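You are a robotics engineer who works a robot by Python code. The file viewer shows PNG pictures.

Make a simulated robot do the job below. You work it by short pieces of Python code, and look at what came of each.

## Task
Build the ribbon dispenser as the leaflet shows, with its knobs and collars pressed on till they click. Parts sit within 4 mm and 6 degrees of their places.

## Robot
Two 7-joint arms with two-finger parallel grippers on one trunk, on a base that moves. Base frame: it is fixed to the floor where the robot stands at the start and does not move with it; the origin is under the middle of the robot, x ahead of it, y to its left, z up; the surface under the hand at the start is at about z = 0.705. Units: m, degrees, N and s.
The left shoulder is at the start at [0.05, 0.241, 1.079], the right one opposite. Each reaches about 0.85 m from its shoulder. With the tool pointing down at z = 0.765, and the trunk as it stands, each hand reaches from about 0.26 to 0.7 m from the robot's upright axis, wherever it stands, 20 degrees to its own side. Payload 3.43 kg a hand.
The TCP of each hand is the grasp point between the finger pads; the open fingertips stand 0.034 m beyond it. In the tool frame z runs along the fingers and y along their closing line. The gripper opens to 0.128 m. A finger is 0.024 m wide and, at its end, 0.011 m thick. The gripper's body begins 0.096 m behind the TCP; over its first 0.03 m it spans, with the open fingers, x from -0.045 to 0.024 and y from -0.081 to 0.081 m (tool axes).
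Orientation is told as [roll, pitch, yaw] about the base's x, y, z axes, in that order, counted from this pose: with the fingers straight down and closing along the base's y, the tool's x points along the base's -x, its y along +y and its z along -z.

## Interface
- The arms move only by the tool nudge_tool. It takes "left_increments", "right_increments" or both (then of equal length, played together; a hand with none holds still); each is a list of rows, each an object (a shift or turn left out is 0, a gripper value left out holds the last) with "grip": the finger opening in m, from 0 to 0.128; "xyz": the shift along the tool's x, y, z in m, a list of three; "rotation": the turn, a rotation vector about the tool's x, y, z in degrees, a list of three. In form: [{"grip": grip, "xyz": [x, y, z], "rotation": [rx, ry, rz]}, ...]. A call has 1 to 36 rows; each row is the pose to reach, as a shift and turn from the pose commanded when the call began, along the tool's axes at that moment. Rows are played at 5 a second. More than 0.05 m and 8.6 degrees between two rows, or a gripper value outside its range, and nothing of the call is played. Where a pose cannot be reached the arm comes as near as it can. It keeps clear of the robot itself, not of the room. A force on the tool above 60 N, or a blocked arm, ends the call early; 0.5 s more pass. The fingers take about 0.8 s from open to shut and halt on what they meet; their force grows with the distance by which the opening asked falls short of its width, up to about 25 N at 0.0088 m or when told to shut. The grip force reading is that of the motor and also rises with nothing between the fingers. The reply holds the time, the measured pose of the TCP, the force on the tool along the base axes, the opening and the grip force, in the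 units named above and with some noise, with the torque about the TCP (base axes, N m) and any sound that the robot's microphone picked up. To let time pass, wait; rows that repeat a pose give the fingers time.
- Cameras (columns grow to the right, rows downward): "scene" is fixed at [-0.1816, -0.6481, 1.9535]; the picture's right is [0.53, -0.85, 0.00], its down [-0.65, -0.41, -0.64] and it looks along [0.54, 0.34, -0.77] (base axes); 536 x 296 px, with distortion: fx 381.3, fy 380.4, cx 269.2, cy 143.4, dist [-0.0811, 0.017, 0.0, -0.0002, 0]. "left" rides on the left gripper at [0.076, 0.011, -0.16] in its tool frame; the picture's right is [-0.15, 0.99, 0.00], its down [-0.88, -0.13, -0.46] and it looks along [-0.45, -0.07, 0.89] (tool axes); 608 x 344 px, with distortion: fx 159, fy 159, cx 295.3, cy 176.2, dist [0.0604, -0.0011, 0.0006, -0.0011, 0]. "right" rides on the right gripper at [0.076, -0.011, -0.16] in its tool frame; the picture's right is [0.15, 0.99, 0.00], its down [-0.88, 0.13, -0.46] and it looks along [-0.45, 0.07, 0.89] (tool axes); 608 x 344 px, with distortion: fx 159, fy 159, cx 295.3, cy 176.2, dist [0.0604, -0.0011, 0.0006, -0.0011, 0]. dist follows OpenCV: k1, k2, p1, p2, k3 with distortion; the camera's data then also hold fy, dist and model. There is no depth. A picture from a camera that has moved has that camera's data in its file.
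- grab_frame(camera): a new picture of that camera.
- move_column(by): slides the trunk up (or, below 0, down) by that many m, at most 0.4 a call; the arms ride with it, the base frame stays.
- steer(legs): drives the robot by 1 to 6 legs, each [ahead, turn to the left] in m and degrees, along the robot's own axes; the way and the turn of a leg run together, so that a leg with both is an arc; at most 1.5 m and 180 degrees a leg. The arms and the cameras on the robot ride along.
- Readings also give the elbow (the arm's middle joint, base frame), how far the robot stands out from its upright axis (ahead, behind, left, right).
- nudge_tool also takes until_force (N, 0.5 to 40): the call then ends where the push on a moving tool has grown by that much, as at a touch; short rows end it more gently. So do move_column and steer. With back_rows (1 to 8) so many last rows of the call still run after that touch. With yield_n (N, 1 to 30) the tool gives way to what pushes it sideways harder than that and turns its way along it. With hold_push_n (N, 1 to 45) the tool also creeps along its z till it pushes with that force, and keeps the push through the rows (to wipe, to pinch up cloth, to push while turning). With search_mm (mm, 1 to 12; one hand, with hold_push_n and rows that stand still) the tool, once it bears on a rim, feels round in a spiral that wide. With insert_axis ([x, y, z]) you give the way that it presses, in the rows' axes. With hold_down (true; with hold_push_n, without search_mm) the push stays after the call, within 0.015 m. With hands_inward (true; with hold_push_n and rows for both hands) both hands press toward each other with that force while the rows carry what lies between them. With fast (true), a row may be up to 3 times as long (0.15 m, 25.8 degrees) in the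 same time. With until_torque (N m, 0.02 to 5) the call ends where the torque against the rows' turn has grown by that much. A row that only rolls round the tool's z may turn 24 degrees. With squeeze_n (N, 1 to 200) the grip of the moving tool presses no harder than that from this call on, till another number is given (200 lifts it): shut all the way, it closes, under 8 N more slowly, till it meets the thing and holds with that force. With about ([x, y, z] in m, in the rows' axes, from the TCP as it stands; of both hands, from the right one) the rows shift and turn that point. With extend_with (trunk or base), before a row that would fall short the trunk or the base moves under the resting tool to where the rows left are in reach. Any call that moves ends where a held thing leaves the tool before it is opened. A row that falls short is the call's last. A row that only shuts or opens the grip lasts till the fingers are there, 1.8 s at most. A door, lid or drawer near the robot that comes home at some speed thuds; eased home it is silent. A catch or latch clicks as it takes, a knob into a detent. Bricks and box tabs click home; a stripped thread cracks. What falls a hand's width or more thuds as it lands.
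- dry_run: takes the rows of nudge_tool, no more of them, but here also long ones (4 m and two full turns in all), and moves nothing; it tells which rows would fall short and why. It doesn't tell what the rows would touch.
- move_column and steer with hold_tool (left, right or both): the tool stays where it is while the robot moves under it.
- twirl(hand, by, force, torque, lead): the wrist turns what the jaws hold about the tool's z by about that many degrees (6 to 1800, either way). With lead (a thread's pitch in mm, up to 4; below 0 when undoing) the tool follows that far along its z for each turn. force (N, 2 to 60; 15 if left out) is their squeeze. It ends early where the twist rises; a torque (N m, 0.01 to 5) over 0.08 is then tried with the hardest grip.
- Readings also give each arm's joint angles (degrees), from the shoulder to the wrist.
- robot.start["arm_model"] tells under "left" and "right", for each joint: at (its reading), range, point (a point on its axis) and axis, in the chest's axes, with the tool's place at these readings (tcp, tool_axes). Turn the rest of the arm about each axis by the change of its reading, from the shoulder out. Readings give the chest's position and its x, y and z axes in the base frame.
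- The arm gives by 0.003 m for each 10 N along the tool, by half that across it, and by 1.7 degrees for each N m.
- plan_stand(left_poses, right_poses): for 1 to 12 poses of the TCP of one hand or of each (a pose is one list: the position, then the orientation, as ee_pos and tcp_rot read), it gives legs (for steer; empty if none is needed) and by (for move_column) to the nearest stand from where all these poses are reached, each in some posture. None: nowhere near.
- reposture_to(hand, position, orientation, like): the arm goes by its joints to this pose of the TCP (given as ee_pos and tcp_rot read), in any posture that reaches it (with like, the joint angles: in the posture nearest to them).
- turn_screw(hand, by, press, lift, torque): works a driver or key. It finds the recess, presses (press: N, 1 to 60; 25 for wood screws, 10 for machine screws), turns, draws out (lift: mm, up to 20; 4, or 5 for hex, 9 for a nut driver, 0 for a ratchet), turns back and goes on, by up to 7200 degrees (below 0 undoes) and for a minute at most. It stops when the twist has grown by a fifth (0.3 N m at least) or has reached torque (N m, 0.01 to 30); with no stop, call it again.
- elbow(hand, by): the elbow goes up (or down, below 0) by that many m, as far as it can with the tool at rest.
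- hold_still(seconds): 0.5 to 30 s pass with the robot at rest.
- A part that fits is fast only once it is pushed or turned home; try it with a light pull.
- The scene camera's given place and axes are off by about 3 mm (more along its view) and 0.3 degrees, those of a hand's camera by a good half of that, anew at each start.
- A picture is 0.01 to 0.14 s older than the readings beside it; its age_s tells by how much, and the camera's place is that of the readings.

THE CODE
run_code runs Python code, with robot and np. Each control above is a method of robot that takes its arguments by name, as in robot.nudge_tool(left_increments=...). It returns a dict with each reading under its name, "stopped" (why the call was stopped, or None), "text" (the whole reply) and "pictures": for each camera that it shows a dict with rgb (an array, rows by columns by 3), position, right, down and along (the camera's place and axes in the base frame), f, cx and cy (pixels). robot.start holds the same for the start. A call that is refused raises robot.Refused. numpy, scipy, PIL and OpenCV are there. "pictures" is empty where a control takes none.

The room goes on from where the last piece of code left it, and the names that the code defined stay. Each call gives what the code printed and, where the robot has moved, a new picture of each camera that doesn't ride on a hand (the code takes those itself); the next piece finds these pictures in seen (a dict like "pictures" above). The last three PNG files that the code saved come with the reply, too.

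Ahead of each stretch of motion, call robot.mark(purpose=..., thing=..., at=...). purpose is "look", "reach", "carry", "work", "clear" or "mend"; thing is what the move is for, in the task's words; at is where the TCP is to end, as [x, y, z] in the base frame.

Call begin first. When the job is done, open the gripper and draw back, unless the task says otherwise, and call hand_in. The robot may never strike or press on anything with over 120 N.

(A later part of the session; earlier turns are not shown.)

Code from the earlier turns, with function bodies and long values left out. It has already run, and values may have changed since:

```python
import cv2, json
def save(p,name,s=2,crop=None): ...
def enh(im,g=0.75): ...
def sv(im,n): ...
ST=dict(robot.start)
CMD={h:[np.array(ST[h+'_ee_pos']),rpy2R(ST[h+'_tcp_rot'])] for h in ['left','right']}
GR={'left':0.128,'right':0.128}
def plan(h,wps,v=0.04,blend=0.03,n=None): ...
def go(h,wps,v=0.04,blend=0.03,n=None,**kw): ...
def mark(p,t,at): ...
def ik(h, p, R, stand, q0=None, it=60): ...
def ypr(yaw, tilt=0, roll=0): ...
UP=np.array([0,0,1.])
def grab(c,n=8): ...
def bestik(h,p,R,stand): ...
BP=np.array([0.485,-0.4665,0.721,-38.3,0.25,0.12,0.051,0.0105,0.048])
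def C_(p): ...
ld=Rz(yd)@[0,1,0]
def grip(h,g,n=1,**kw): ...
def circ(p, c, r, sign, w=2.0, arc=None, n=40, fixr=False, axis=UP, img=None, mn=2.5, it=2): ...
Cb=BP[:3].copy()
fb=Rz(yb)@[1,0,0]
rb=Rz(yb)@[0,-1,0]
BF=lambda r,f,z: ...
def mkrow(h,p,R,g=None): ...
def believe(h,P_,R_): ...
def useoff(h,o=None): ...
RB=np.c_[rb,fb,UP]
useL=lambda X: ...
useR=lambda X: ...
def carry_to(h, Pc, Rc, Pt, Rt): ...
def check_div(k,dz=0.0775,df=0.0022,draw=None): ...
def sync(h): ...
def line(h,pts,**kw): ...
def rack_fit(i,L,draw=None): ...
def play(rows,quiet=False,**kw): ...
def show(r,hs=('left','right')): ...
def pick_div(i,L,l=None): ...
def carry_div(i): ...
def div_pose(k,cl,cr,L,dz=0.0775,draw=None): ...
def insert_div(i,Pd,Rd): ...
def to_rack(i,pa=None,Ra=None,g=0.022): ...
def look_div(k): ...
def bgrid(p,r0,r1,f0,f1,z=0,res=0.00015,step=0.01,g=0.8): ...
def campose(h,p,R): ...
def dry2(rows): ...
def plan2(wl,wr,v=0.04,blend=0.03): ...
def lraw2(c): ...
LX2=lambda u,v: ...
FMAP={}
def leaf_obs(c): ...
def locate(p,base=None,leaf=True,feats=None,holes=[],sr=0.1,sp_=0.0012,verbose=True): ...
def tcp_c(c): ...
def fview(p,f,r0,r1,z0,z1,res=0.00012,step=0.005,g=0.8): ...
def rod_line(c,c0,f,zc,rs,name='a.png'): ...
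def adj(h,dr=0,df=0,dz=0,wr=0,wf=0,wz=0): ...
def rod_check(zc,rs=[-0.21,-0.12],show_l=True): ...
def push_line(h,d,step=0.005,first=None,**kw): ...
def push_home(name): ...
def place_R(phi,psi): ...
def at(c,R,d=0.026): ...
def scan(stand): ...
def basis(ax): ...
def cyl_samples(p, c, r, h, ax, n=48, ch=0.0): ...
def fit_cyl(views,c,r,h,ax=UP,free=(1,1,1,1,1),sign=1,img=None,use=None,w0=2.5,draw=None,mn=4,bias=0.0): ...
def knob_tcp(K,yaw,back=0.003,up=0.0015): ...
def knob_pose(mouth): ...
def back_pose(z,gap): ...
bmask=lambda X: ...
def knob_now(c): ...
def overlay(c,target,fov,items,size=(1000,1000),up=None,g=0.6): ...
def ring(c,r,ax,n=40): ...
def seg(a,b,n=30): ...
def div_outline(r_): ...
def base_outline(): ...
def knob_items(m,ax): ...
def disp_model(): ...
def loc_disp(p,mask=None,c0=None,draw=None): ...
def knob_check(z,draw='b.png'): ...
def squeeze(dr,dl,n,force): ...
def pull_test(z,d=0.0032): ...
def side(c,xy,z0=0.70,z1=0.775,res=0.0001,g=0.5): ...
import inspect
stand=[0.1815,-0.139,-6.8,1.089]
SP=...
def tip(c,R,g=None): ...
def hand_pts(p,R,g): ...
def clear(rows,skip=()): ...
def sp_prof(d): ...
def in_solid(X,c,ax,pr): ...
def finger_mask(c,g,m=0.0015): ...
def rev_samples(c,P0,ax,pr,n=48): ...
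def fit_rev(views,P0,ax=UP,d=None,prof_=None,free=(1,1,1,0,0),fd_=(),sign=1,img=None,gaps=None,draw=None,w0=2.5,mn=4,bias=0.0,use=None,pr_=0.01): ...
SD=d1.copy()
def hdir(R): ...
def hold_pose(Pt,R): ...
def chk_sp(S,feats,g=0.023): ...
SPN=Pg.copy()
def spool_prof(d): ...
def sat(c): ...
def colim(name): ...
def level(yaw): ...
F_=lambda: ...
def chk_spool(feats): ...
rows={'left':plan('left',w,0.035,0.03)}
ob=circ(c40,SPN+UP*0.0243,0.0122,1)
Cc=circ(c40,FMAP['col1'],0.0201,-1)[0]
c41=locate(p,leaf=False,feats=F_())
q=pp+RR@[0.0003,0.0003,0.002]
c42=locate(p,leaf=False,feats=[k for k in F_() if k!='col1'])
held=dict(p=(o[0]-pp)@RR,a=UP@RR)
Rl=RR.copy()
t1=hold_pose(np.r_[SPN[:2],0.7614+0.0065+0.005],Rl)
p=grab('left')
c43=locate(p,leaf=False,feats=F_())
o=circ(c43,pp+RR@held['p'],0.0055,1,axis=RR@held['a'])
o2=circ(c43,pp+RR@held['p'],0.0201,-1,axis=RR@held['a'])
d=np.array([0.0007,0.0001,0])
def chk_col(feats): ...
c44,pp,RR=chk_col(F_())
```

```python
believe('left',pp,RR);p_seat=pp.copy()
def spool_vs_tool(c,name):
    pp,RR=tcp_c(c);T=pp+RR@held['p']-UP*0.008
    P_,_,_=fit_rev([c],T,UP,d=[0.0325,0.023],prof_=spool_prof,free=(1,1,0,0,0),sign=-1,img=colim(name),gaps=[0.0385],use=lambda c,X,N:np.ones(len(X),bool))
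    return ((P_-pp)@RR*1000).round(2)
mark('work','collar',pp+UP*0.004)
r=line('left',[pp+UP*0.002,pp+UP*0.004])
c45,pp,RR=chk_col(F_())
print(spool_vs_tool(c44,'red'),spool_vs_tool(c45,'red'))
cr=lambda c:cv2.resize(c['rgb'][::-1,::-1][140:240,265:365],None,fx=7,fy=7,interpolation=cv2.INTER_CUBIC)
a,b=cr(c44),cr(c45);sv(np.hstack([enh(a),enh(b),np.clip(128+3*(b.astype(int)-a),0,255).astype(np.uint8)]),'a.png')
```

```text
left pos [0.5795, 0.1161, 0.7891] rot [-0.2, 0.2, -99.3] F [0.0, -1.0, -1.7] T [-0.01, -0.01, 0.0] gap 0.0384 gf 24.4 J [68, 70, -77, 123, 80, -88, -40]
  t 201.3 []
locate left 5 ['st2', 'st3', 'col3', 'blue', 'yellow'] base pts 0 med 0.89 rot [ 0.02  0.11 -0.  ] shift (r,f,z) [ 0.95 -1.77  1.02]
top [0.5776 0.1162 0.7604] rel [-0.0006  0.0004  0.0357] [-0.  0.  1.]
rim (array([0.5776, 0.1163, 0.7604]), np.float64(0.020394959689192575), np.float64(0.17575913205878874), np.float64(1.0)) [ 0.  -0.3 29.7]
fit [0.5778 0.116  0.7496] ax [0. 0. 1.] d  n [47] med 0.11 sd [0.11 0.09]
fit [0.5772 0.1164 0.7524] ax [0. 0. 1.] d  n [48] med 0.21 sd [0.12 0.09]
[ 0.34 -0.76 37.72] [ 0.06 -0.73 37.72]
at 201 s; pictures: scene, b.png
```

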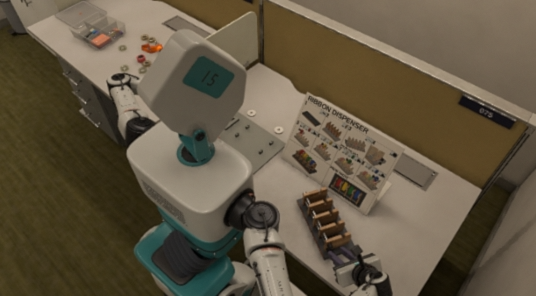

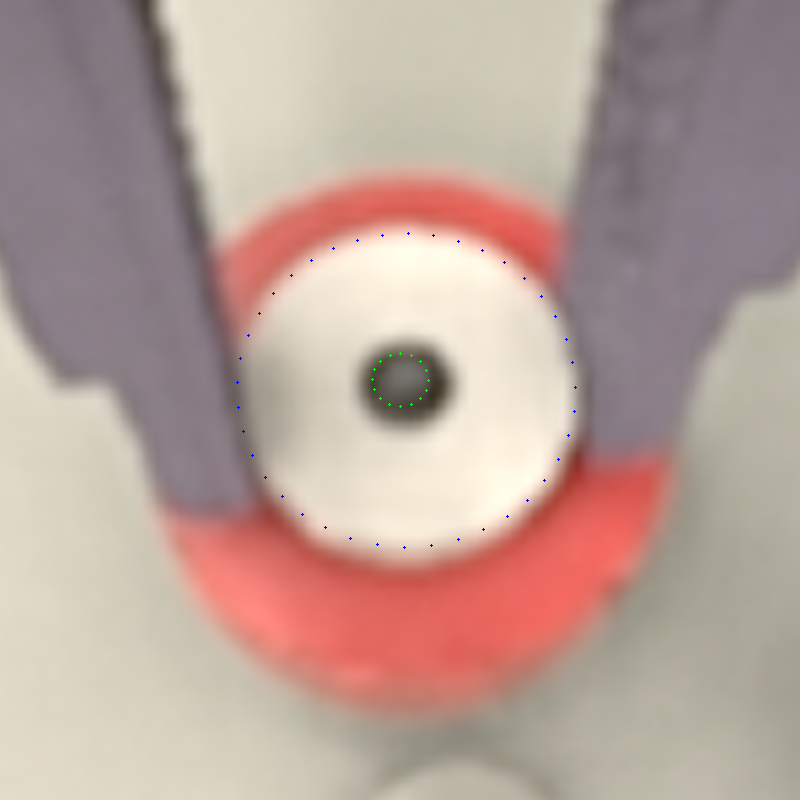

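```python
believe('left',pp,RR)
def asm_pose(Z,R,a):
    # tool pose for a spool centre Z with its axis a (toward the collar)
    w=-(R[:,2]-a*(R[:,2]@a));w/=np.linalg.norm(w);return tip(Z-a*0.004-w*0.005,R)[:2]
Z0=np.r_[0.578,0.1158,0.7368]
for yaw in (50,60,70,80,90):
    R=ypr(yaw,55);p_,_=asm_pose(Z0,R,UP);q,e,pts=bestik('right',p_,R,stand);print(yaw,q.round(),round(e*1000),pts[3].round(2),clear([(p_,R,0.085)],skip=('st','stp')))
for k in range(4):
    R=place_R(35,25);p_,_=asm_pose(BF(-0.072+0.048*k-0.002,0.013,0.0535),R,rb);q,e,pts=bestik('right',p_,R,stand);print('bay',k,p_.round(3),q.round(),round(e*1000),pts[3].round(2))
for yaw,tilt in [(-10,15),(-25,15),(-40,15),(-55,15),(-40,5),(10,15)]:
    R=ypr(yaw,tilt);print(yaw,tilt,clear([tip(SP['sp2']+UP*z,R,0.05) for z in (0.007,0.05)],skip=('sp2',)))
```

```text
50 [  87.  -21. -124.   91. -162.   48.  -77.] 10 [ 0.5  -0.29  1.06] {'green': 12, 'blue': 14, 'z': 23}
60 [  52.   -4.  -93.   90. -162.   44. -137.] 0 [ 0.45 -0.37  0.9 ] {'green': 17, 'blue': 14, 'z': 23}
70 [  60.   -3.  -98.   87. -146.   32. -147.] 0 [ 0.47 -0.38  0.93] {'green': 37, 'blue': 17, 'z': 23}
80 [  68.   -3. -104.   82. -119.   21. -170.] 0 [ 0.49 -0.38  0.97] {'green': 43, 'blue': 22, 'z': 23}
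90 [  96.  -21. -141.   74. -114.  -18. -140.] 0 [ 0.5 -0.3  1.1] {'green': 43, 'blue': 29, 'z': 23}
bay 0 [ 0.54  -0.436  0.798] [ 40.  75. -53. 107. -64.  64. -34.] 0 [ 0.24 -0.69  1.02]
bay 1 [ 0.51  -0.474  0.798] [ 37.  83. -55. 107. -57.  63. -43.] 0 [ 0.21 -0.69  1.05]
bay 2 [ 0.481 -0.511  0.798] [ 36.  91. -58. 106. -50.  63. -54.] 0 [ 0.18 -0.69  1.08]
bay 3 [ 0.451 -0.549  0.798] [ 35.  97. -62. 103. -43.  65. -64.] 0 [ 0.16 -0.69  1.11]
-10 15 {'yellow': 56, 'screen': 26, 'z': 26}
-25 15 {'yellow': 46, 'screen': 9, 'z': 26}
-40 15 {'yellow': 40, 'screen': 0, 'z': 26}
-55 15 {'yellow': 38, 'screen': 0, 'z': 26}
-40 5 {'yellow': 43, 'screen': 2, 'z': 28}
10 15 {'screen': 41, 'z': 26}
at 201 s; pictures: none, as the robot has not moved
```

```python
mark('work','collar',pp-UP*0.003)
r=line('left',[pp-UP*0.0028])
mark('clear','collar',pp+UP*0.04)
r=grip('left',0.054)
useoff('left');useoff('right')
pp,RR=CMD['left'];R2=ypr(-5,15)
hv=tip(np.r_[SP['sp2'][:2],0.777],R2,0.05)
wl=[(pp+UP*0.05,RR,0.054),(hv[0]+[-0.02,-0.03,0.03],R2,0.05),hv]
Rp=ypr(65,55);pg,_=asm_pose(Z0,Rp,UP);pre=pg-Rp[:,2]*0.045
p0,R0=CMD['right']
wr=[(p0+rb*0.01+UP*0.08,ypr(52,47),0.04),([0.48,-0.36,0.90],ypr(58,52),0.07),([0.50,-0.05,0.85],Rp,0.088),(pre,Rp,0.088)]
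rows=plan2(wl,wr,0.045,0.05);print(len(rows['left']),clear(rows['left'][3:]),clear(rows['right']));dry2(rows)
```

```text
left pos [0.5796, 0.1178, 0.7871] rot [-0.2, 0.2, -99.3] F [-0.2, 0.1, -0.1] T [-0.01, -0.02, 0.02] gap 0.0384 gf 25.5 J [68, 70, -77, 123, 80, -88, -40]
  t 201.9 []
left pos [0.5797, 0.1178, 0.7871] rot [-0.2, 0.2, -99.3] F [0.1, 0.2, 0.4] T [0.03, 0.04, 0.0] gap 0.054 gf 0.1 J [68, 70, -77, 123, 79, -88, -40]
  t 202.4 []
41 {'sp2': 15, 'st': 47, 'stp': 41, 'screen': 31} {'green': 45, 'blue': 47, 'st': 21, 'stp': 45, 'z': 49}
Traceback (most recent call last):
  File "code105", line 12, in <module>
    rows=plan2(wl,wr,0.045,0.05);print(len(rows['left']),clear(rows['left'][3:]),clear(rows['right']));dry2(rows)
                                                                                                       ~~~~^^^^^^
  File "code45", line 3, in dry2
    d=robot.dry_run(**{h+'_increments':[mkrow(h,p,R) for p,R,g in rows[h]] for h in rows});print(d['text']);return 'every row' in d['text']
Refused: the rows must be a list of 1 to 36 entries
at 202 s; pictures: scene
```

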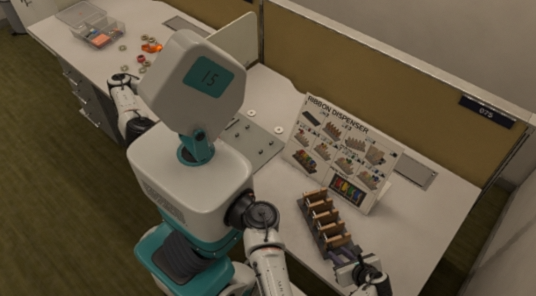

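```python
def unypr(R):
    z=R[:,2];yaw=np.degrees(np.arctan2(z[1],z[0]));tilt=np.degrees(np.arccos(-z[2]));M=ypr(yaw,tilt).T@R;return np.array([yaw,tilt,np.degrees(np.arctan2(M[1,0],M[0,0]))%360])
def spread(p0,pts,e0,e1,g0=None,g1=None,s0=0.0,s1=1.0,n=24):
    # way through pts with the turn e0->e1 (yaw,tilt,roll) spread between the fractions s0 and s1
    P=np.array([p0]+[np.array(x,float) for x in pts]);s=np.r_[0,np.cumsum(np.linalg.norm(np.diff(P,axis=0),axis=1))];s/=s[-1]
    t=np.unique(np.r_[s,np.linspace(0,1,n),s0,s1])[1:];W=[]
    for u in t:
        k=np.clip((u-s0)/(s1-s0),0,1);W.append((np.array([np.interp(u,s,P[:,i]) for i in range(3)]),ypr(*(np.array(e0)*(1-k)+np.array(e1)*k)),None if g0 is None else g0+(g1-g0)*k))
    return W
def follow(h,rows):
    q=np.array(ST[h+'_joint angles']);out=[]
    for p_,R,g in rows: q,e,pts=ik(h,p_,R,stand,q,30);out.append(np.r_[q,e*1000,pts[3]*1000])
    return np.round(out).astype(int)
e0=unypr(CMD['right'][1]);print(e0,unypr(place_R(35,25)))
wr=spread(p0,[p0+rb*0.01+UP*0.07,[0.47,-0.40,0.90],[0.51,-0.05,0.86],pre],e0,[65,55,0],0.032,0.088,0.03,0.9)
rows=plan2(wl,wr,0.045,0.05);print(len(rows['left']),clear(rows['left'][5:]),clear(rows['right']));print(follow('right',rows['right'])[::2]);dry2(rows)
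```

```text
[ 51.6021  44.7985 180.    ] [ 82.7157  42.0634 219.1105]
28 {'sp2': 15, 'st': 51, 'stp': 43, 'screen': 31} {'green': 49, 'blue': 47, 'st': 21, 'stp': 45, 'z': 49}
[[  87  133 -104  120  -49   66  -88    0  -22 -599 1096]
 [  90  134  -96  122  -48   73  -96    0  -27 -594 1088]
 [  93  131  -98  129  -51   68 -101    0  -13 -607 1076]
 [  96  125 -101  136  -56   61 -106    0   12 -629 1068]
 [  98  116 -104  140  -62   53 -110    0   54 -656 1068]
 [  99  104 -107  142  -70   44 -112    2  110 -680 1074]
 [ 106   92 -119  142  -76   37 -117   16  174 -694 1082]
 [ 116   75 -134  142  -88   23 -113   23  259 -688 1119]
 [ 115   55 -135  142 -131   16  -77   22  348 -651 1156]
 [ 105   43 -124  142 -154   28  -63   11  412 -608 1140]
 [ 101   29 -120  139 -162   38  -66    0  461 -552 1131]
 [  97   18 -117  132 -162   40  -77    0  491 -497 1119]
 [  88   11 -113  122 -162   40  -98    0  503 -463 1072]
 [  78    2 -111  105 -162   37 -109    0  504 -410 1019]]
right hand would fall short: row 12, 13, 14, 15, 16, 17, 18, 19, 20, 21, 22, 23, 24, 25 (row 12: joint 4 at its end (1 is at the shoulder); short by 0.01 m and 3.0 degrees; another posture of the arm reaches the last pose; with extend_with the robot looks for a place from which the rows are in reach)
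at 202 s; pictures: scene
```

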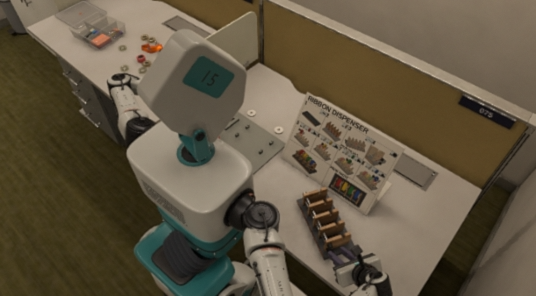

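```python
nl_=np.array([-0.987,0.162,0])*np.cos(np.radians(29))+UP*np.sin(np.radians(29))
def leaf_clear(rows):
    m=9
    for p_,R,g in rows:
        X=hand_pts(p_,R,g);m=min(m,np.sqrt(np.maximum((X-[0.668,-0.17,0.707])@nl_,0)**2+np.maximum(X[:,2]-0.97,0)**2+np.maximum(X[:,1]+0.17,0)**2).min())
    return round(m*1000)
for yawp,pts in [(70,[[0.45,-0.52,0.90],[0.57,-0.32,0.89],[0.565,-0.05,0.85]]),(72,[[0.46,-0.54,0.89],[0.59,-0.33,0.88],[0.58,-0.05,0.85]])]:
    Rp=ypr(yawp,55);pg,_=asm_pose(Z0,Rp,UP);pre=pg-Rp[:,2]*0.045
    wr=spread(p0,[p0+rb*0.005+UP*0.055]+pts+[pre],e0,[yawp,55,0],0.032,0.088,0.03,0.9)
    rows=plan2(wl,wr,0.045,0.05);print(len(rows['left']),clear(rows['right']),leaf_clear(rows['right']));print(follow('right',rows['right'])[::2])
    if dry2(rows): break
```

```text
29 {'green': 46, 'blue': 52, 'st': 21, 'stp': 45, 'z': 49} 106
[[  87  133 -104  121  -50   65  -87    0  -22 -599 1096]
 [  90  131  -98  122  -49   70  -94    0  -14 -607 1087]
 [  93  123  -99  125  -52   66  -99    0   19 -635 1077]
 [  96  114 -100  126  -54   60 -105    0   60 -660 1074]
 [  97  107 -103  130  -58   53 -111    0   99 -677 1076]
 [  98   97 -106  132  -64   45 -116    0  151 -691 1082]
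 [  97   85 -107  131  -70   37 -120    0  211 -695 1089]
 [  96   74 -107  129  -77   32 -123    0  273 -687 1094]
 [  95   64 -109  130  -92   27 -119    0  323 -671 1097]
 [  93   53 -109  130 -111   25 -112    0  373 -644 1093]
 [  89   43 -107  128 -126   27 -111    0  418 -608 1080]
 [  87   32 -106  123 -135   29 -114    0  456 -563 1069]
 [  86   21 -107  117 -142   29 -119    0  484 -513 1062]
 [  81   11 -109  109 -150   29 -124    0  499 -459 1036]
 [  75    2 -109   99 -154   30 -123    0  500 -409 1002]]
every row is in reach
at 202 s; pictures: scene
```

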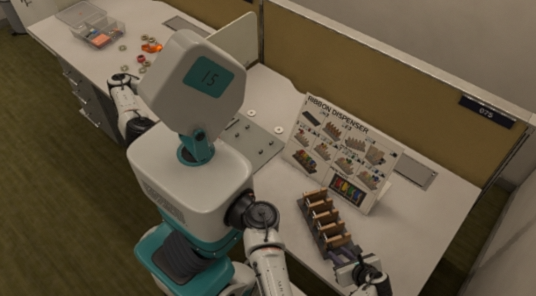

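```python
mark('reach','red spool',pre);r=play(rows);print(ST['right_elbow'],ST['left_elbow'])
pR=grab('right');pL=grab('left')
save(pR['rgb'][::-1,::-1].copy(),'r.png',2.5);save(pL['rgb'][::-1,::-1].copy(),'l.png',2.5)
c46=locate(pR,leaf=False,feats=F_());print(tcp_c(c46)[0]-CMD['right'][0])
c47=locate(pL,leaf=False,feats=F_());print(tcp_c(c47)[0]-CMD['left'][0])
```

```text
left pos [0.6226, 0.2973, 0.8093] rot [0.0, -14.8, -5.2] F [0.9, 0.4, -0.4] T [0.0, 0.01, -0.01] gap 0.0505 gf 0.2 J [64, 97, -75, 113, 84, -66, 20]
right pos [0.5559, 0.061, 0.7786] rot [-0.2, -54.9, 70.0] F [0.2, 0.1, 0.0] T [-0.03, 0.0, 0.0] gap 0.0877 gf 0.0 J [75, 2, -107, 100, -152, 32, -126]
  t 208.9 []
[0.4994, -0.4123, 0.9933] [0.2825, 0.4033, 1.0936]
locate right 2 ['col3', 'green'] base pts 0 med 0.2 rot [ 0.01 -0.07  0.04] shift (r,f,z) [-0.95  1.02  1.26]
[-0.0017  0.002   0.0013]
locate left 5 ['st2', 'st3', 'col4', 'blue', 'yellow'] base pts 0 med 1.04 rot [-0.01  0.03 -0.18] shift (r,f,z) [ 0.99 -1.91  0.38]
[-0.0023 -0.0002 -0.0001]
at 209 s; pictures: scene, r.png, l.png
```

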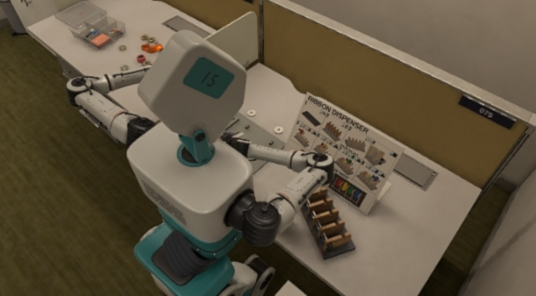

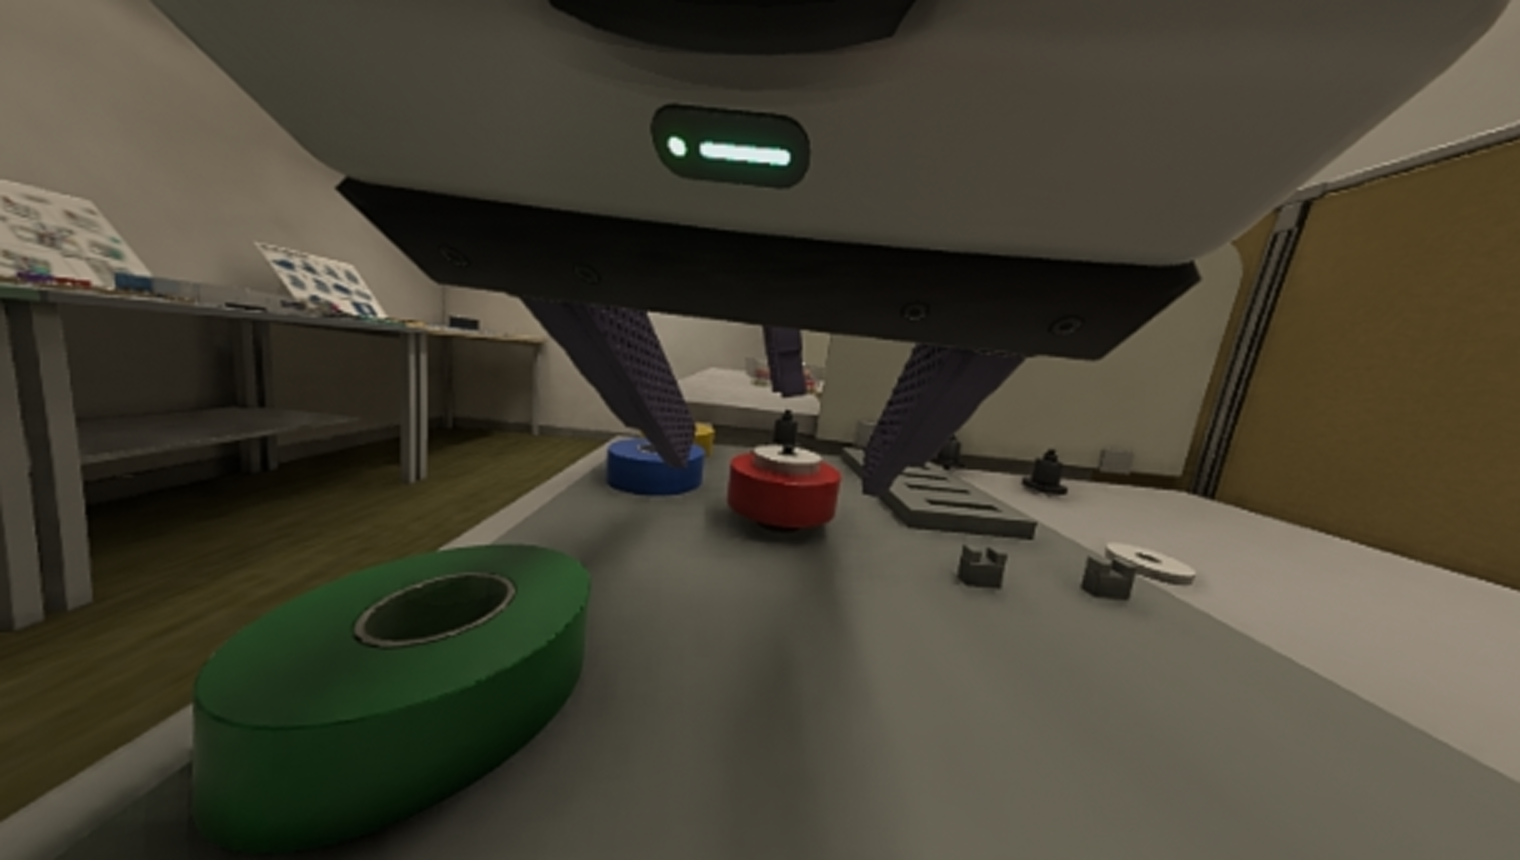

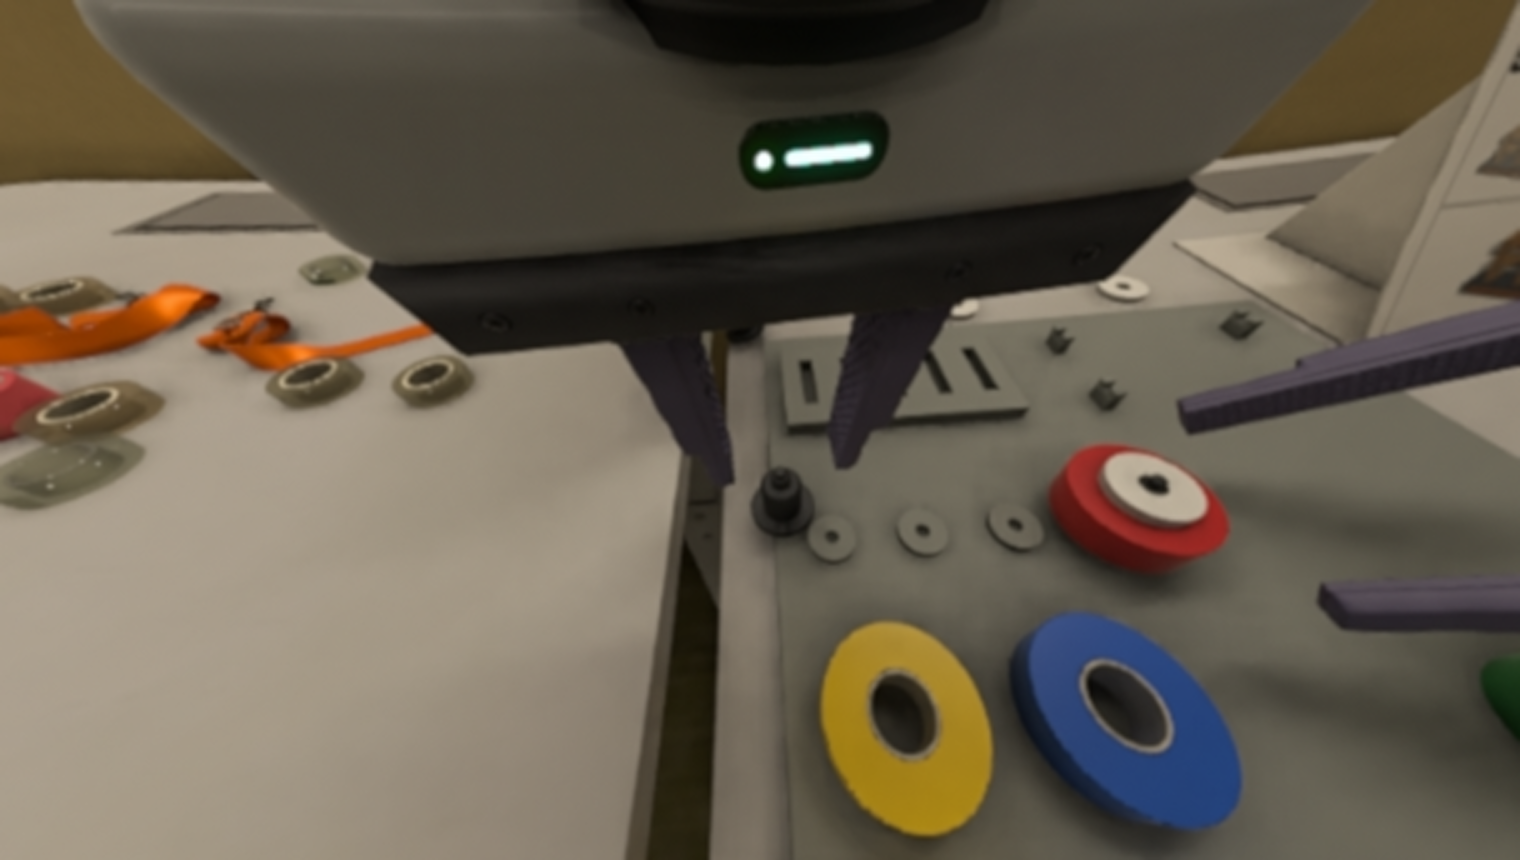

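```python
def asm_items(Z,a,col=(0,255,0)):
    # Z: spool centre; a: axis toward the collar
    return [(ring(Z+a*z,r_,a,n),c_) for z,r_,n,c_ in [(0.012,0.0328,48,(0,0,255)),(-0.012,0.0328,48,(0,0,255)),(0.0202,0.02,36,col),(0.0132,0.02,36,col),(-0.012,0.0196,36,(255,0,0)),(-0.0162,0.0196,36,(255,0,0)),(0.025,0.0032,12,(255,255,0)),(-0.0215,0.0032,12,(255,255,0))]]
Pt,at_,dt=fit_rev([c46,c47],Z0+UP*0.012,UP,d=[0.0326,0.0235],prof_=spool_prof,free=(1,1,1,1,1),fd_=(0,1),sign=-1,img=colim('red'),draw='a.png',use=lambda c,X,N:~((X[:,2]>0.745)&(((X-Z0)@np.array(c['along']))>0.012)&(abs((X-Z0)@np.array(c['right']))<0.022)))
Pt2,_,_=fit_rev([c46],Pt,UP,d=dt,prof_=spool_prof,free=(1,1,1,0,0),sign=-1,img=colim('red'),use=lambda c,X,N:~((X[:,2]>0.745)&(((X-Z0)@np.array(c['along']))>0.012)&(abs((X-Z0)@np.array(c['right']))<0.022)))
Zc=Pt-UP*dt[1]/2
a=overlay(c46,Zc,20,[],(800,700),up=UP);b=overlay(c46,Zc,20,asm_items(Zc,UP),(800,700),up=UP);sv(np.hstack([a,b]),'b.png')
pp,RR=tcp_c(c46);print(Zc,((Zc-pp)@RR*1000).round(1),((Z0-pre)@Rp*1000).round(1))
```

```text
fit [0.5785 0.1151 0.7492] ax [-0.002  0.025  1.   ] d [32.4 24.1] n [63, 68] med 0.22 sd [0.1  0.11 0.14 0.16 0.18 0.07 0.22]
fit [0.5797 0.1167 0.7489] ax [0. 0. 1.] d  n [62] med 0.1 sd [0.16 0.45 0.19]
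[0.5785 0.1151 0.7371] [ 1.3 -2.9 71.7] [-0.4  0.  72.6]
at 209 s; pictures: a.png, b.png
```

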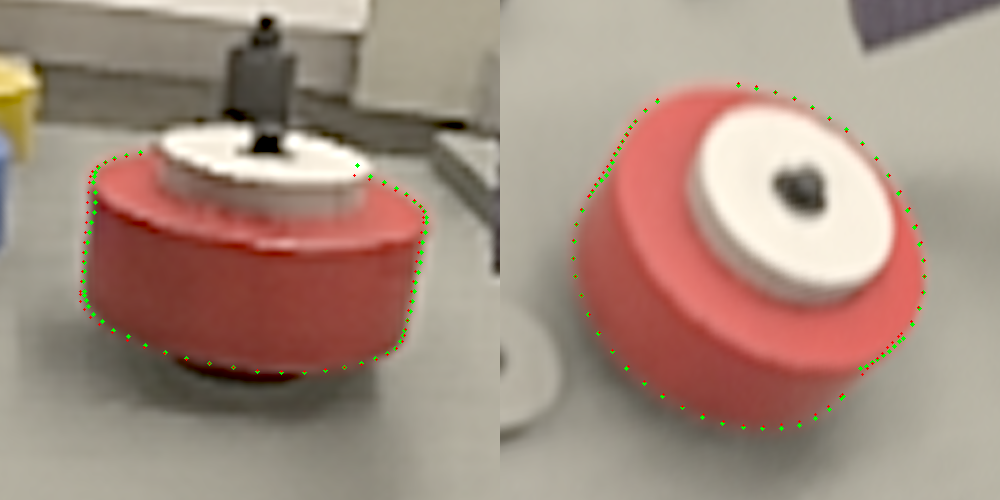

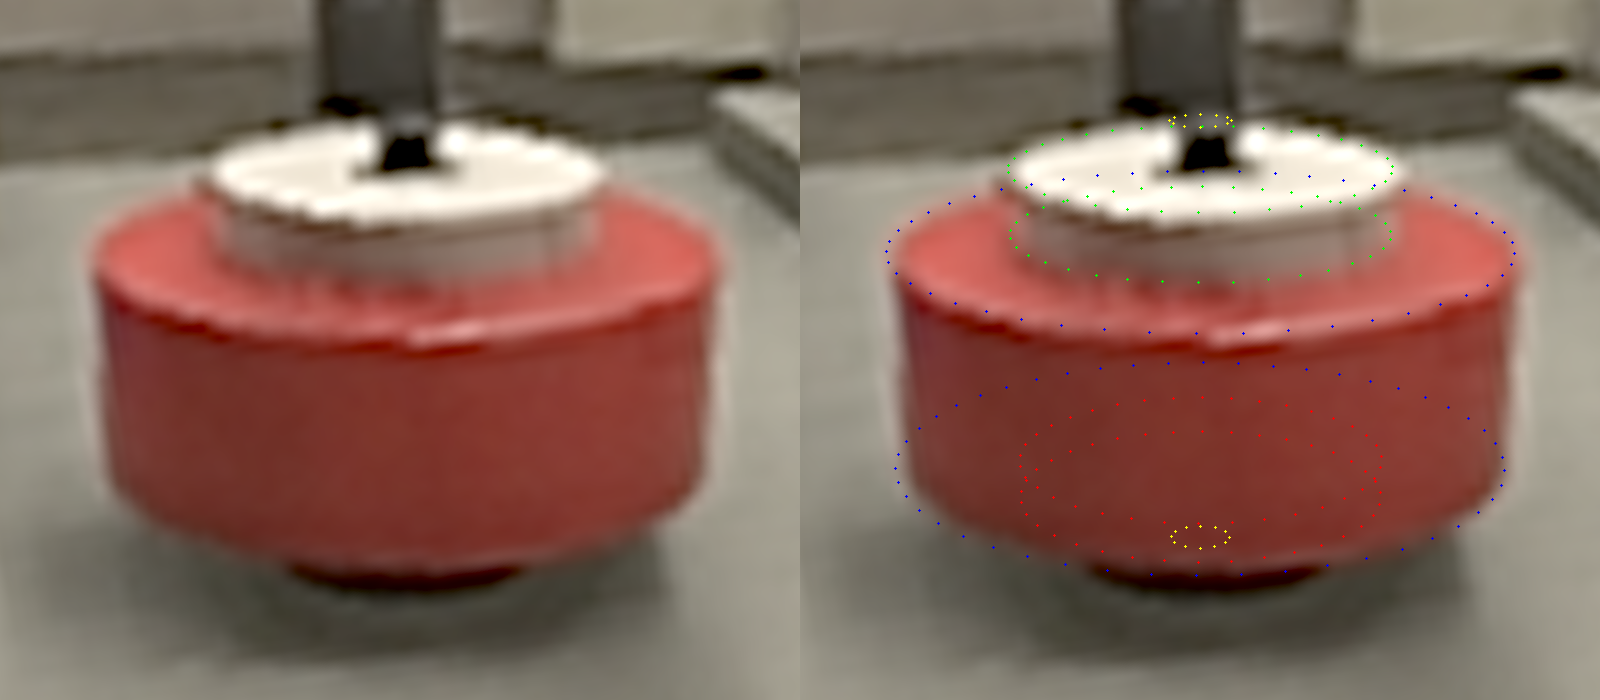

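```python
believe('right',pp,RR)
Zc=np.array([0.5792,0.1156,0.7370]);pg,_=asm_pose(Zc,Rp,UP)
mark('reach','red spool',pg)
r=play({'right':[(pg-Rp[:,2]*s,Rp,0.08 if s<0.02 else 0.088) for s in (0.036,0.024,0.012,0.003,0)]})
nocol=lambda Z:(lambda c,X,N:~((X[:,2]>0.745)&(((X-Z)@np.array(c['along']))>0.012)&(abs((X-Z)@np.array(c['right']))<0.022)))
pR=grab('right');c48=locate(pR,leaf=False,feats=F_());pp,RR=tcp_c(c48)
Pt2,_,_=fit_rev([c48],Zc+UP*0.012,UP,d=dt,prof_=spool_prof,free=(1,1,1,0,0),sign=-1,img=colim('red'),use=nocol(Zc),gaps=[0.08],pr_=0.001)
print('in tool',((Pt2-UP*0.012-pp)@RR*1000).round(1),'want',((Zc-pg)@Rp*1000).round(1))
pL=grab('left');c49=locate(pL,leaf=False,feats=F_())
a=overlay(c48,Zc,36,asm_items(Pt2-UP*0.012,UP),(800,700),up=UP);b=overlay(c49,Zc,30,[(hand_pts(pp,RR,0.08),(0,255,0))],(800,700),up=UP);sv(np.hstack([a,b]),'b.png')
```

```text
right pos [0.5717, 0.0946, 0.7517] rot [-0.3, -55.0, 70.3] F [-0.1, 0.7, -0.1] T [0.0, 0.02, 0.05] gap 0.0805 gf 0.1 J [72, -5, -109, 88, -151, 27, -128]
  t 210.2 []
locate right 0 [] base pts 0 med 0.0 rot [0. 0. 0.] shift (r,f,z) [0. 0. 0.]
fit [0.5798 0.1177 0.7482] ax [0. 0. 1.] d  n [58] med 0.2 sd [0.16 0.4  0.14]
in tool [-1.3  0.5 28.9] want [-0.4  0.  27.6]
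locate left 5 ['st2', 'st3', 'col4', 'blue', 'yellow'] base pts 0 med 0.94 rot [-0.    0.04 -0.17] shift (r,f,z) [ 0.96 -1.8   0.44]
at 210 s; pictures: scene, b.png
```

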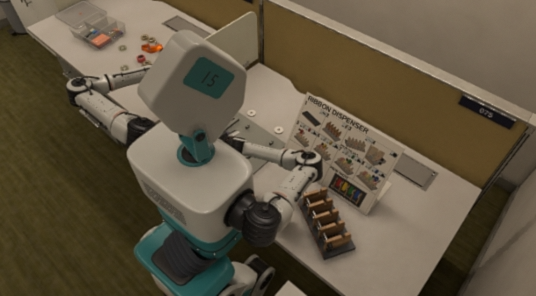

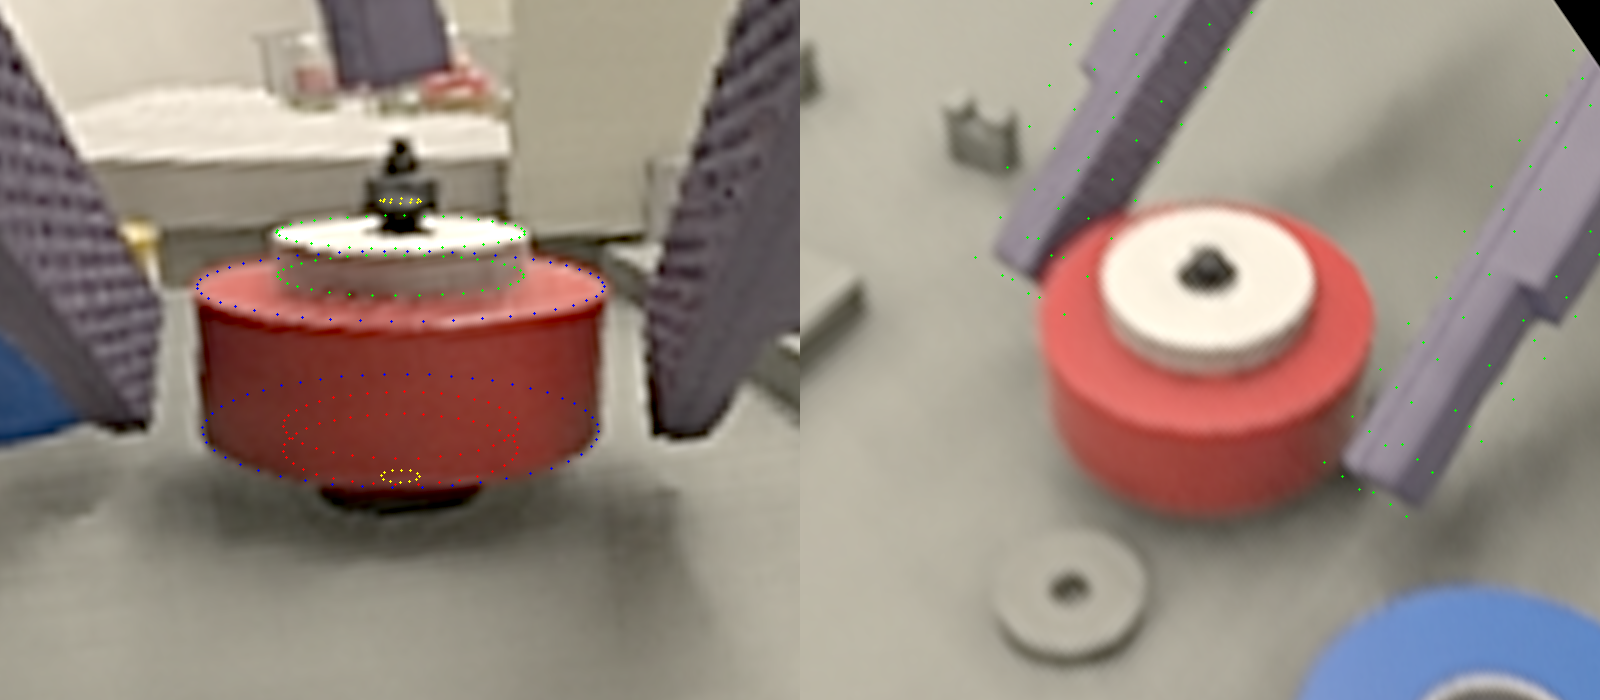

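```python
believe('right',pp,RR)
r=grip('right',0.0)
pR=grab('right');c50=C_(pR);pp,RR=tcp_c(c50)
Pt2,a2,_=fit_rev([c50],Zc+UP*0.012,UP,d=dt,prof_=spool_prof,free=(1,1,1,0,0),sign=-1,img=colim('red'),use=nocol(Zc),gaps=[0.065],pr_=0.001)
print('in tool',((Pt2-UP*0.012-pp)@RR*1000).round(1),UP@RR)
pL=grab('left');c51=locate(pL,leaf=False,feats=F_())
for c in (c47,c49,c51): print(circ(c,np.r_[Zc[:2],0.7572],0.0201,-1)[:3],circ(c,np.r_[Zc[:2],0.7572],0.0055,1)[:3])
a=overlay(c50,Zc,30,asm_items(Pt2-UP*0.012,UP),(800,700),up=UP);b=overlay(c51,Zc,30,[(hand_pts(pp,RR,0.065),(0,255,0))],(800,700),up=UP);sv(np.hstack([a,b]),'b.png')
```

```text
right pos [0.5715, 0.0945, 0.7512] rot [-0.3, -55.0, 70.3] F [-1.1, 0.0, -0.1] T [-0.01, 0.01, 0.02] gap 0.063 gf 25.1 J [72, -5, -109, 88, -151, 27, -128]
  t 211.5 []
fit [0.5788 0.1169 0.749 ] ax [0. 0. 1.] d  n [24] med 0.1 sd [0.35 0.61 0.2 ]
in tool [-2.   1.1 27.4] [-0.8184 -0.0012 -0.5746]
locate left 5 ['st2', 'st3', 'col4', 'blue', 'yellow'] base pts 0 med 0.95 rot [-0.01  0.04 -0.17] shift (r,f,z) [ 0.94 -1.85  0.45]
(array([0.5779, 0.1152, 0.7572]), np.float64(0.02019577755063296), np.float64(0.073848624368132)) (array([0.5779, 0.1149, 0.7572]), np.float64(0.005719847492589716), np.float64(0.13460738197920735))
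(array([0.5779, 0.1152, 0.7572]), np.float64(0.0202490312656912), np.float64(0.08256905137365304)) (array([0.578 , 0.1148, 0.7572]), np.float64(0.005728572790086853), np.float64(0.06499336413794612))
(array([0.5773, 0.1157, 0.7572]), np.float64(0.02024719087696027), np.float64(0.06563343956540957)) (array([0.5775, 0.1153, 0.7572]), np.float64(0.005737445468113376), np.float64(0.1515264717258439))
at 212 s; pictures: scene, b.png
```

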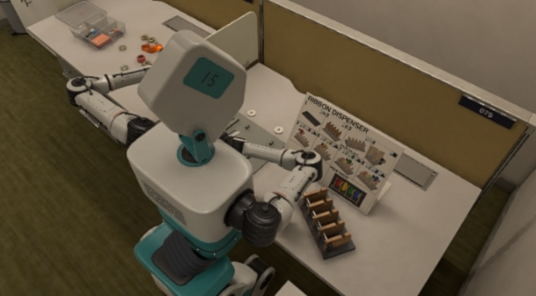

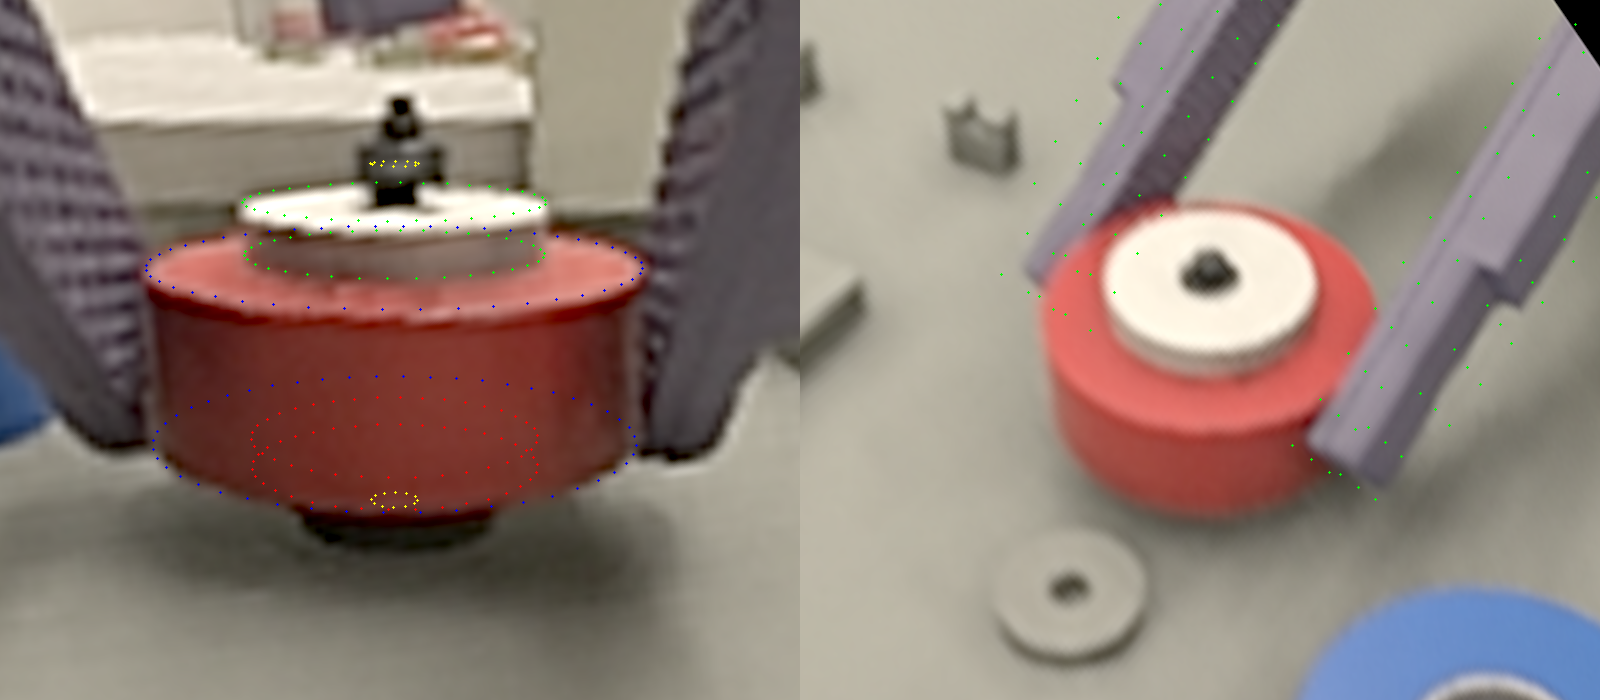

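```python
hs=dict(p=np.array([-0.0012,0.0005,0.0282]),a=np.array([-0.8184,0,-0.5746]))
believe('right',pp,RR);useoff('right');p0,R0=CMD['right']
RP=place_R(35,25);print(RP@hs['a']@RB)
def bay_pose(k,z,dr=0): return BF(-0.072+0.048*k-0.001+dr,0.013,z)-RP@hs['p'],RP
def carry_rows(k):
    p0,R0=CMD['right'];e0=unypr(R0);e0[2]=(e0[2]+180)%360-180
    hv=bay_pose(k,0.113)[0]
    w=[(p0+UP*0.02,R0)]+spread(p0+UP*0.02,[p0+UP*0.06+[0,-0.02,0],[0.57,-0.08,0.87],[0.585,-0.28,0.895],hv+UP*0.035,hv],e0,unypr(RP),None,None,0.02,0.95)
    return {'right':plan('right',w,0.047,0.03)}
rows=carry_rows(0);print(len(rows['right']),clear(rows['right'],skip=('st','stp')),leaf_clear(rows['right']));print(follow('right',rows['right'])[::2]);print(np.array([x[0] for x in rows['right'][:5]]).round(4));dry2(rows)
```

```text
[1.     0.0005 0.0012]
29 {'green': 54, 'z': 47} 106
[[  74   -4 -108   91 -149   27 -127    0  500 -380 1000]
 [  77    2 -103   98 -140   31 -121    0  503 -410 1016]
 [  77    9  -99  105 -133   34 -114    0  497 -451 1014]
 [  76   17  -95  110 -126   36 -106    0  485 -490 1015]
 [  76   24  -92  115 -118   39  -98    0  470 -526 1019]
 [  76   32  -88  118 -109   41  -91    0  450 -560 1023]
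 [  76   39  -86  120 -100   42  -86    0  426 -591 1028]
 [  76   46  -83  120  -90   44  -80    0  401 -617 1034]
 [  76   52  -82  119  -81   47  -74    0  375 -638 1041]
 [  76   57  -80  117  -73   51  -68    0  351 -655 1049]
 [  77   63  -80  116  -67   55  -60    0  324 -669 1057]
 [  78   69  -80  116  -62   58  -51    0  294 -680 1065]
 [  78   75  -81  114  -58   63  -42    0  266 -688 1072]
 [  79   80  -82  111  -55   67  -33    0  241 -692 1077]
 [  76   80  -84  110  -55   65  -32    0  238 -693 1073]]
[[0.5731 0.0886 0.7763]
 [0.5731 0.0782 0.799 ]
 [0.573  0.0649 0.8138]
 [0.5726 0.0453 0.8216]
 [0.5722 0.0256 0.8292]]
right hand would fall short: row 24 (row 24: joint 7 at its end (1 is at the shoulder); short by 0.015 m and 222.0 degrees; another posture of the arm reaches the last pose; with extend_with the robot looks for a place from which the rows are in reach)
at 212 s; pictures: scene
```

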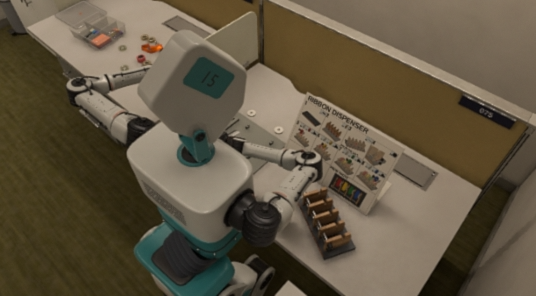

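```python
def unwrap(L):
    prev=np.zeros(3)
    for d in L:
        v=np.array(d['rotation']);n=np.linalg.norm(v)
        if n>90:
            v2=v*(1-360/n)
            if np.linalg.norm(v2-prev)<np.linalg.norm(v-prev): v=v2
        d['rotation']=[float(x) for x in v];prev=v
    return L
exec(inspect.getsource(play).replace("args[h+'_increments']=[mkrow(h,p,R,g if ug else None) for p,R,g in rows[h][a:a+36]]","args[h+'_increments']=unwrap([mkrow(h,p,R,g if ug else None) for p,R,g in rows[h][a:a+36]])"),globals())
def dry2(rows):
    d=robot.dry_run(**{h+'_increments':unwrap([mkrow(h,p,R) for p,R,g in rows[h]]) for h in rows});print(d['text']);return 'every row' in d['text']
def carry_rows(k):
    p0,R0=CMD['right'];e0=unypr(R0);e0[2]=(e0[2]+180)%360-180
    hv=bay_pose(k,0.113)[0];keep=CMD['right'];CMD['right']=[p0+UP*0.018,R0]
    w=spread(p0+UP*0.018,[p0+UP*0.06+[0,-0.02,0],[0.57,-0.08,0.87],[0.585,-0.28,0.895],hv+UP*0.035,hv],e0,unypr(RP),None,None,0.02,0.95)
    rows=plan('right',w,0.047,0.03);CMD['right']=keep
    return {'right':[(p0+UP*0.007,R0,None),(p0+UP*0.018,R0,None)]+rows}
rows=carry_rows(0);print(len(rows['right']))
if dry2(rows):
    mark('carry','red spool',bay_pose(0,0.0535)[0]);r=play(rows);print(ST['right_elbow'])
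    pR=grab('right');save(pR['rgb'][::-1,::-1].copy(),'r.png',2.5)
```

```text
31
every row is in reach
right pos [0.5389, -0.4366, 0.8579] rot [-29.6, 31.5, -144.6] F [0.4, 0.7, -1.4] T [0.0, 0.07, 0.0] gap 0.063 gf 25.3 J [75, 80, -83, 110, -56, 65, -32]
  t 218.2 []
[0.2389, -0.6923, 1.0676]
at 218 s; pictures: scene, r.png
```

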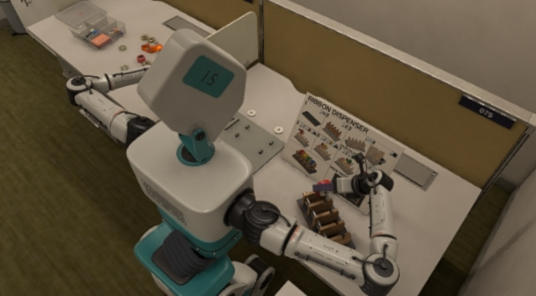

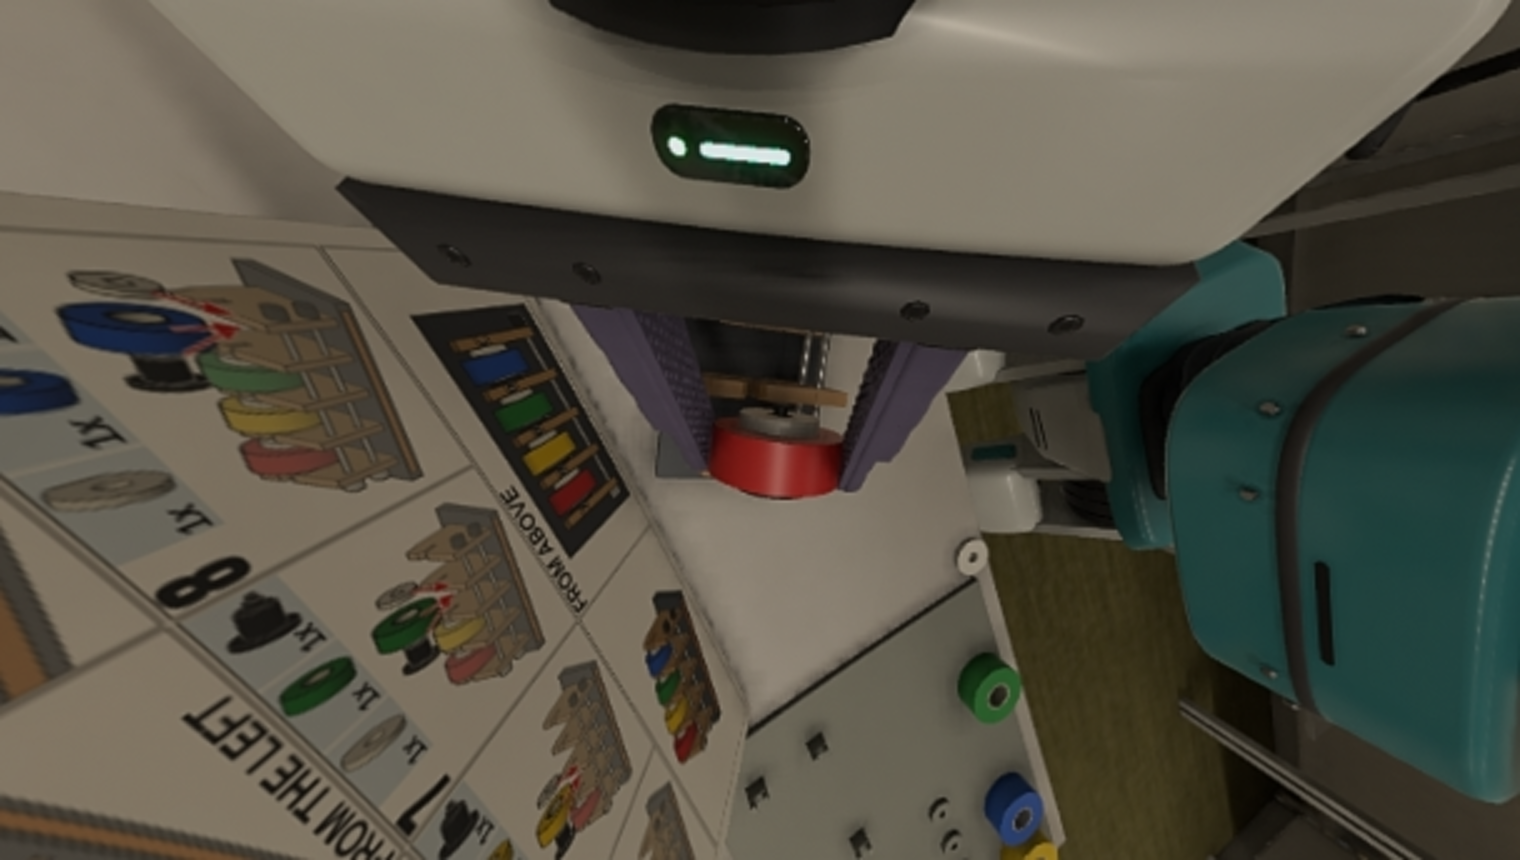

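```python
def div_items(ks,col=(0,255,255)):
    I=[]
    for k in ks:
        for s in (-0.005,0.005):
            r_=-0.096+0.048*k+s
            pl=[(-0.05,0.07),(0.006,0.07),(0.0085,0.064),(0.0085,0.05),(0.0175,0.05),(0.0175,0.064),(0.02,0.07),(0.045,0.07),(0.045,0.0)]
            for a,b in zip(pl[:-1],pl[1:]): I.append((seg(BF(r_,*a),BF(r_,*b),max(3,int(np.hypot(a[0]-b[0],a[1]-b[1])/0.002))),col))
    return I
def look_bay(k,p=None,fov=36):
    p=p or grab('right');c=locate(p,leaf=True,feats=F_());pp,RR=tcp_c(c);Z=pp+RR@hs['p'];a=RR@hs['a']
    print('Z',((Z-Cb)@RB*1000).round(1),'a',(a@RB).round(4))
    t=BF(-0.072+0.048*k+0.005,0.013,0.08)
    A=overlay(c,t,fov,[],(900,900),up=fb);B=overlay(c,t,fov,asm_items(Z,a)+div_items([k,k+1]),(900,900),up=fb);sv(np.hstack([A,B]),'b.png');return c,pp,RR,Z,a
c52,pp,RR,Z,a=look_bay(0,pR)
print(BP)
```

```text
locate right 156 ['col2', 'green', 'blue'] base pts 0 med 0.2 rot [-0.09 -0.04  0.03] shift (r,f,z) [-1.23 -2.92 -0.07]
Z [-74.4  10.9 112.9] a [ 1.      0.0046 -0.0006]
[  0.4861  -0.4678   0.7237 -38.3979   0.2494   0.1201   0.0511   0.011    0.0479]
at 218 s; pictures: b.png
```

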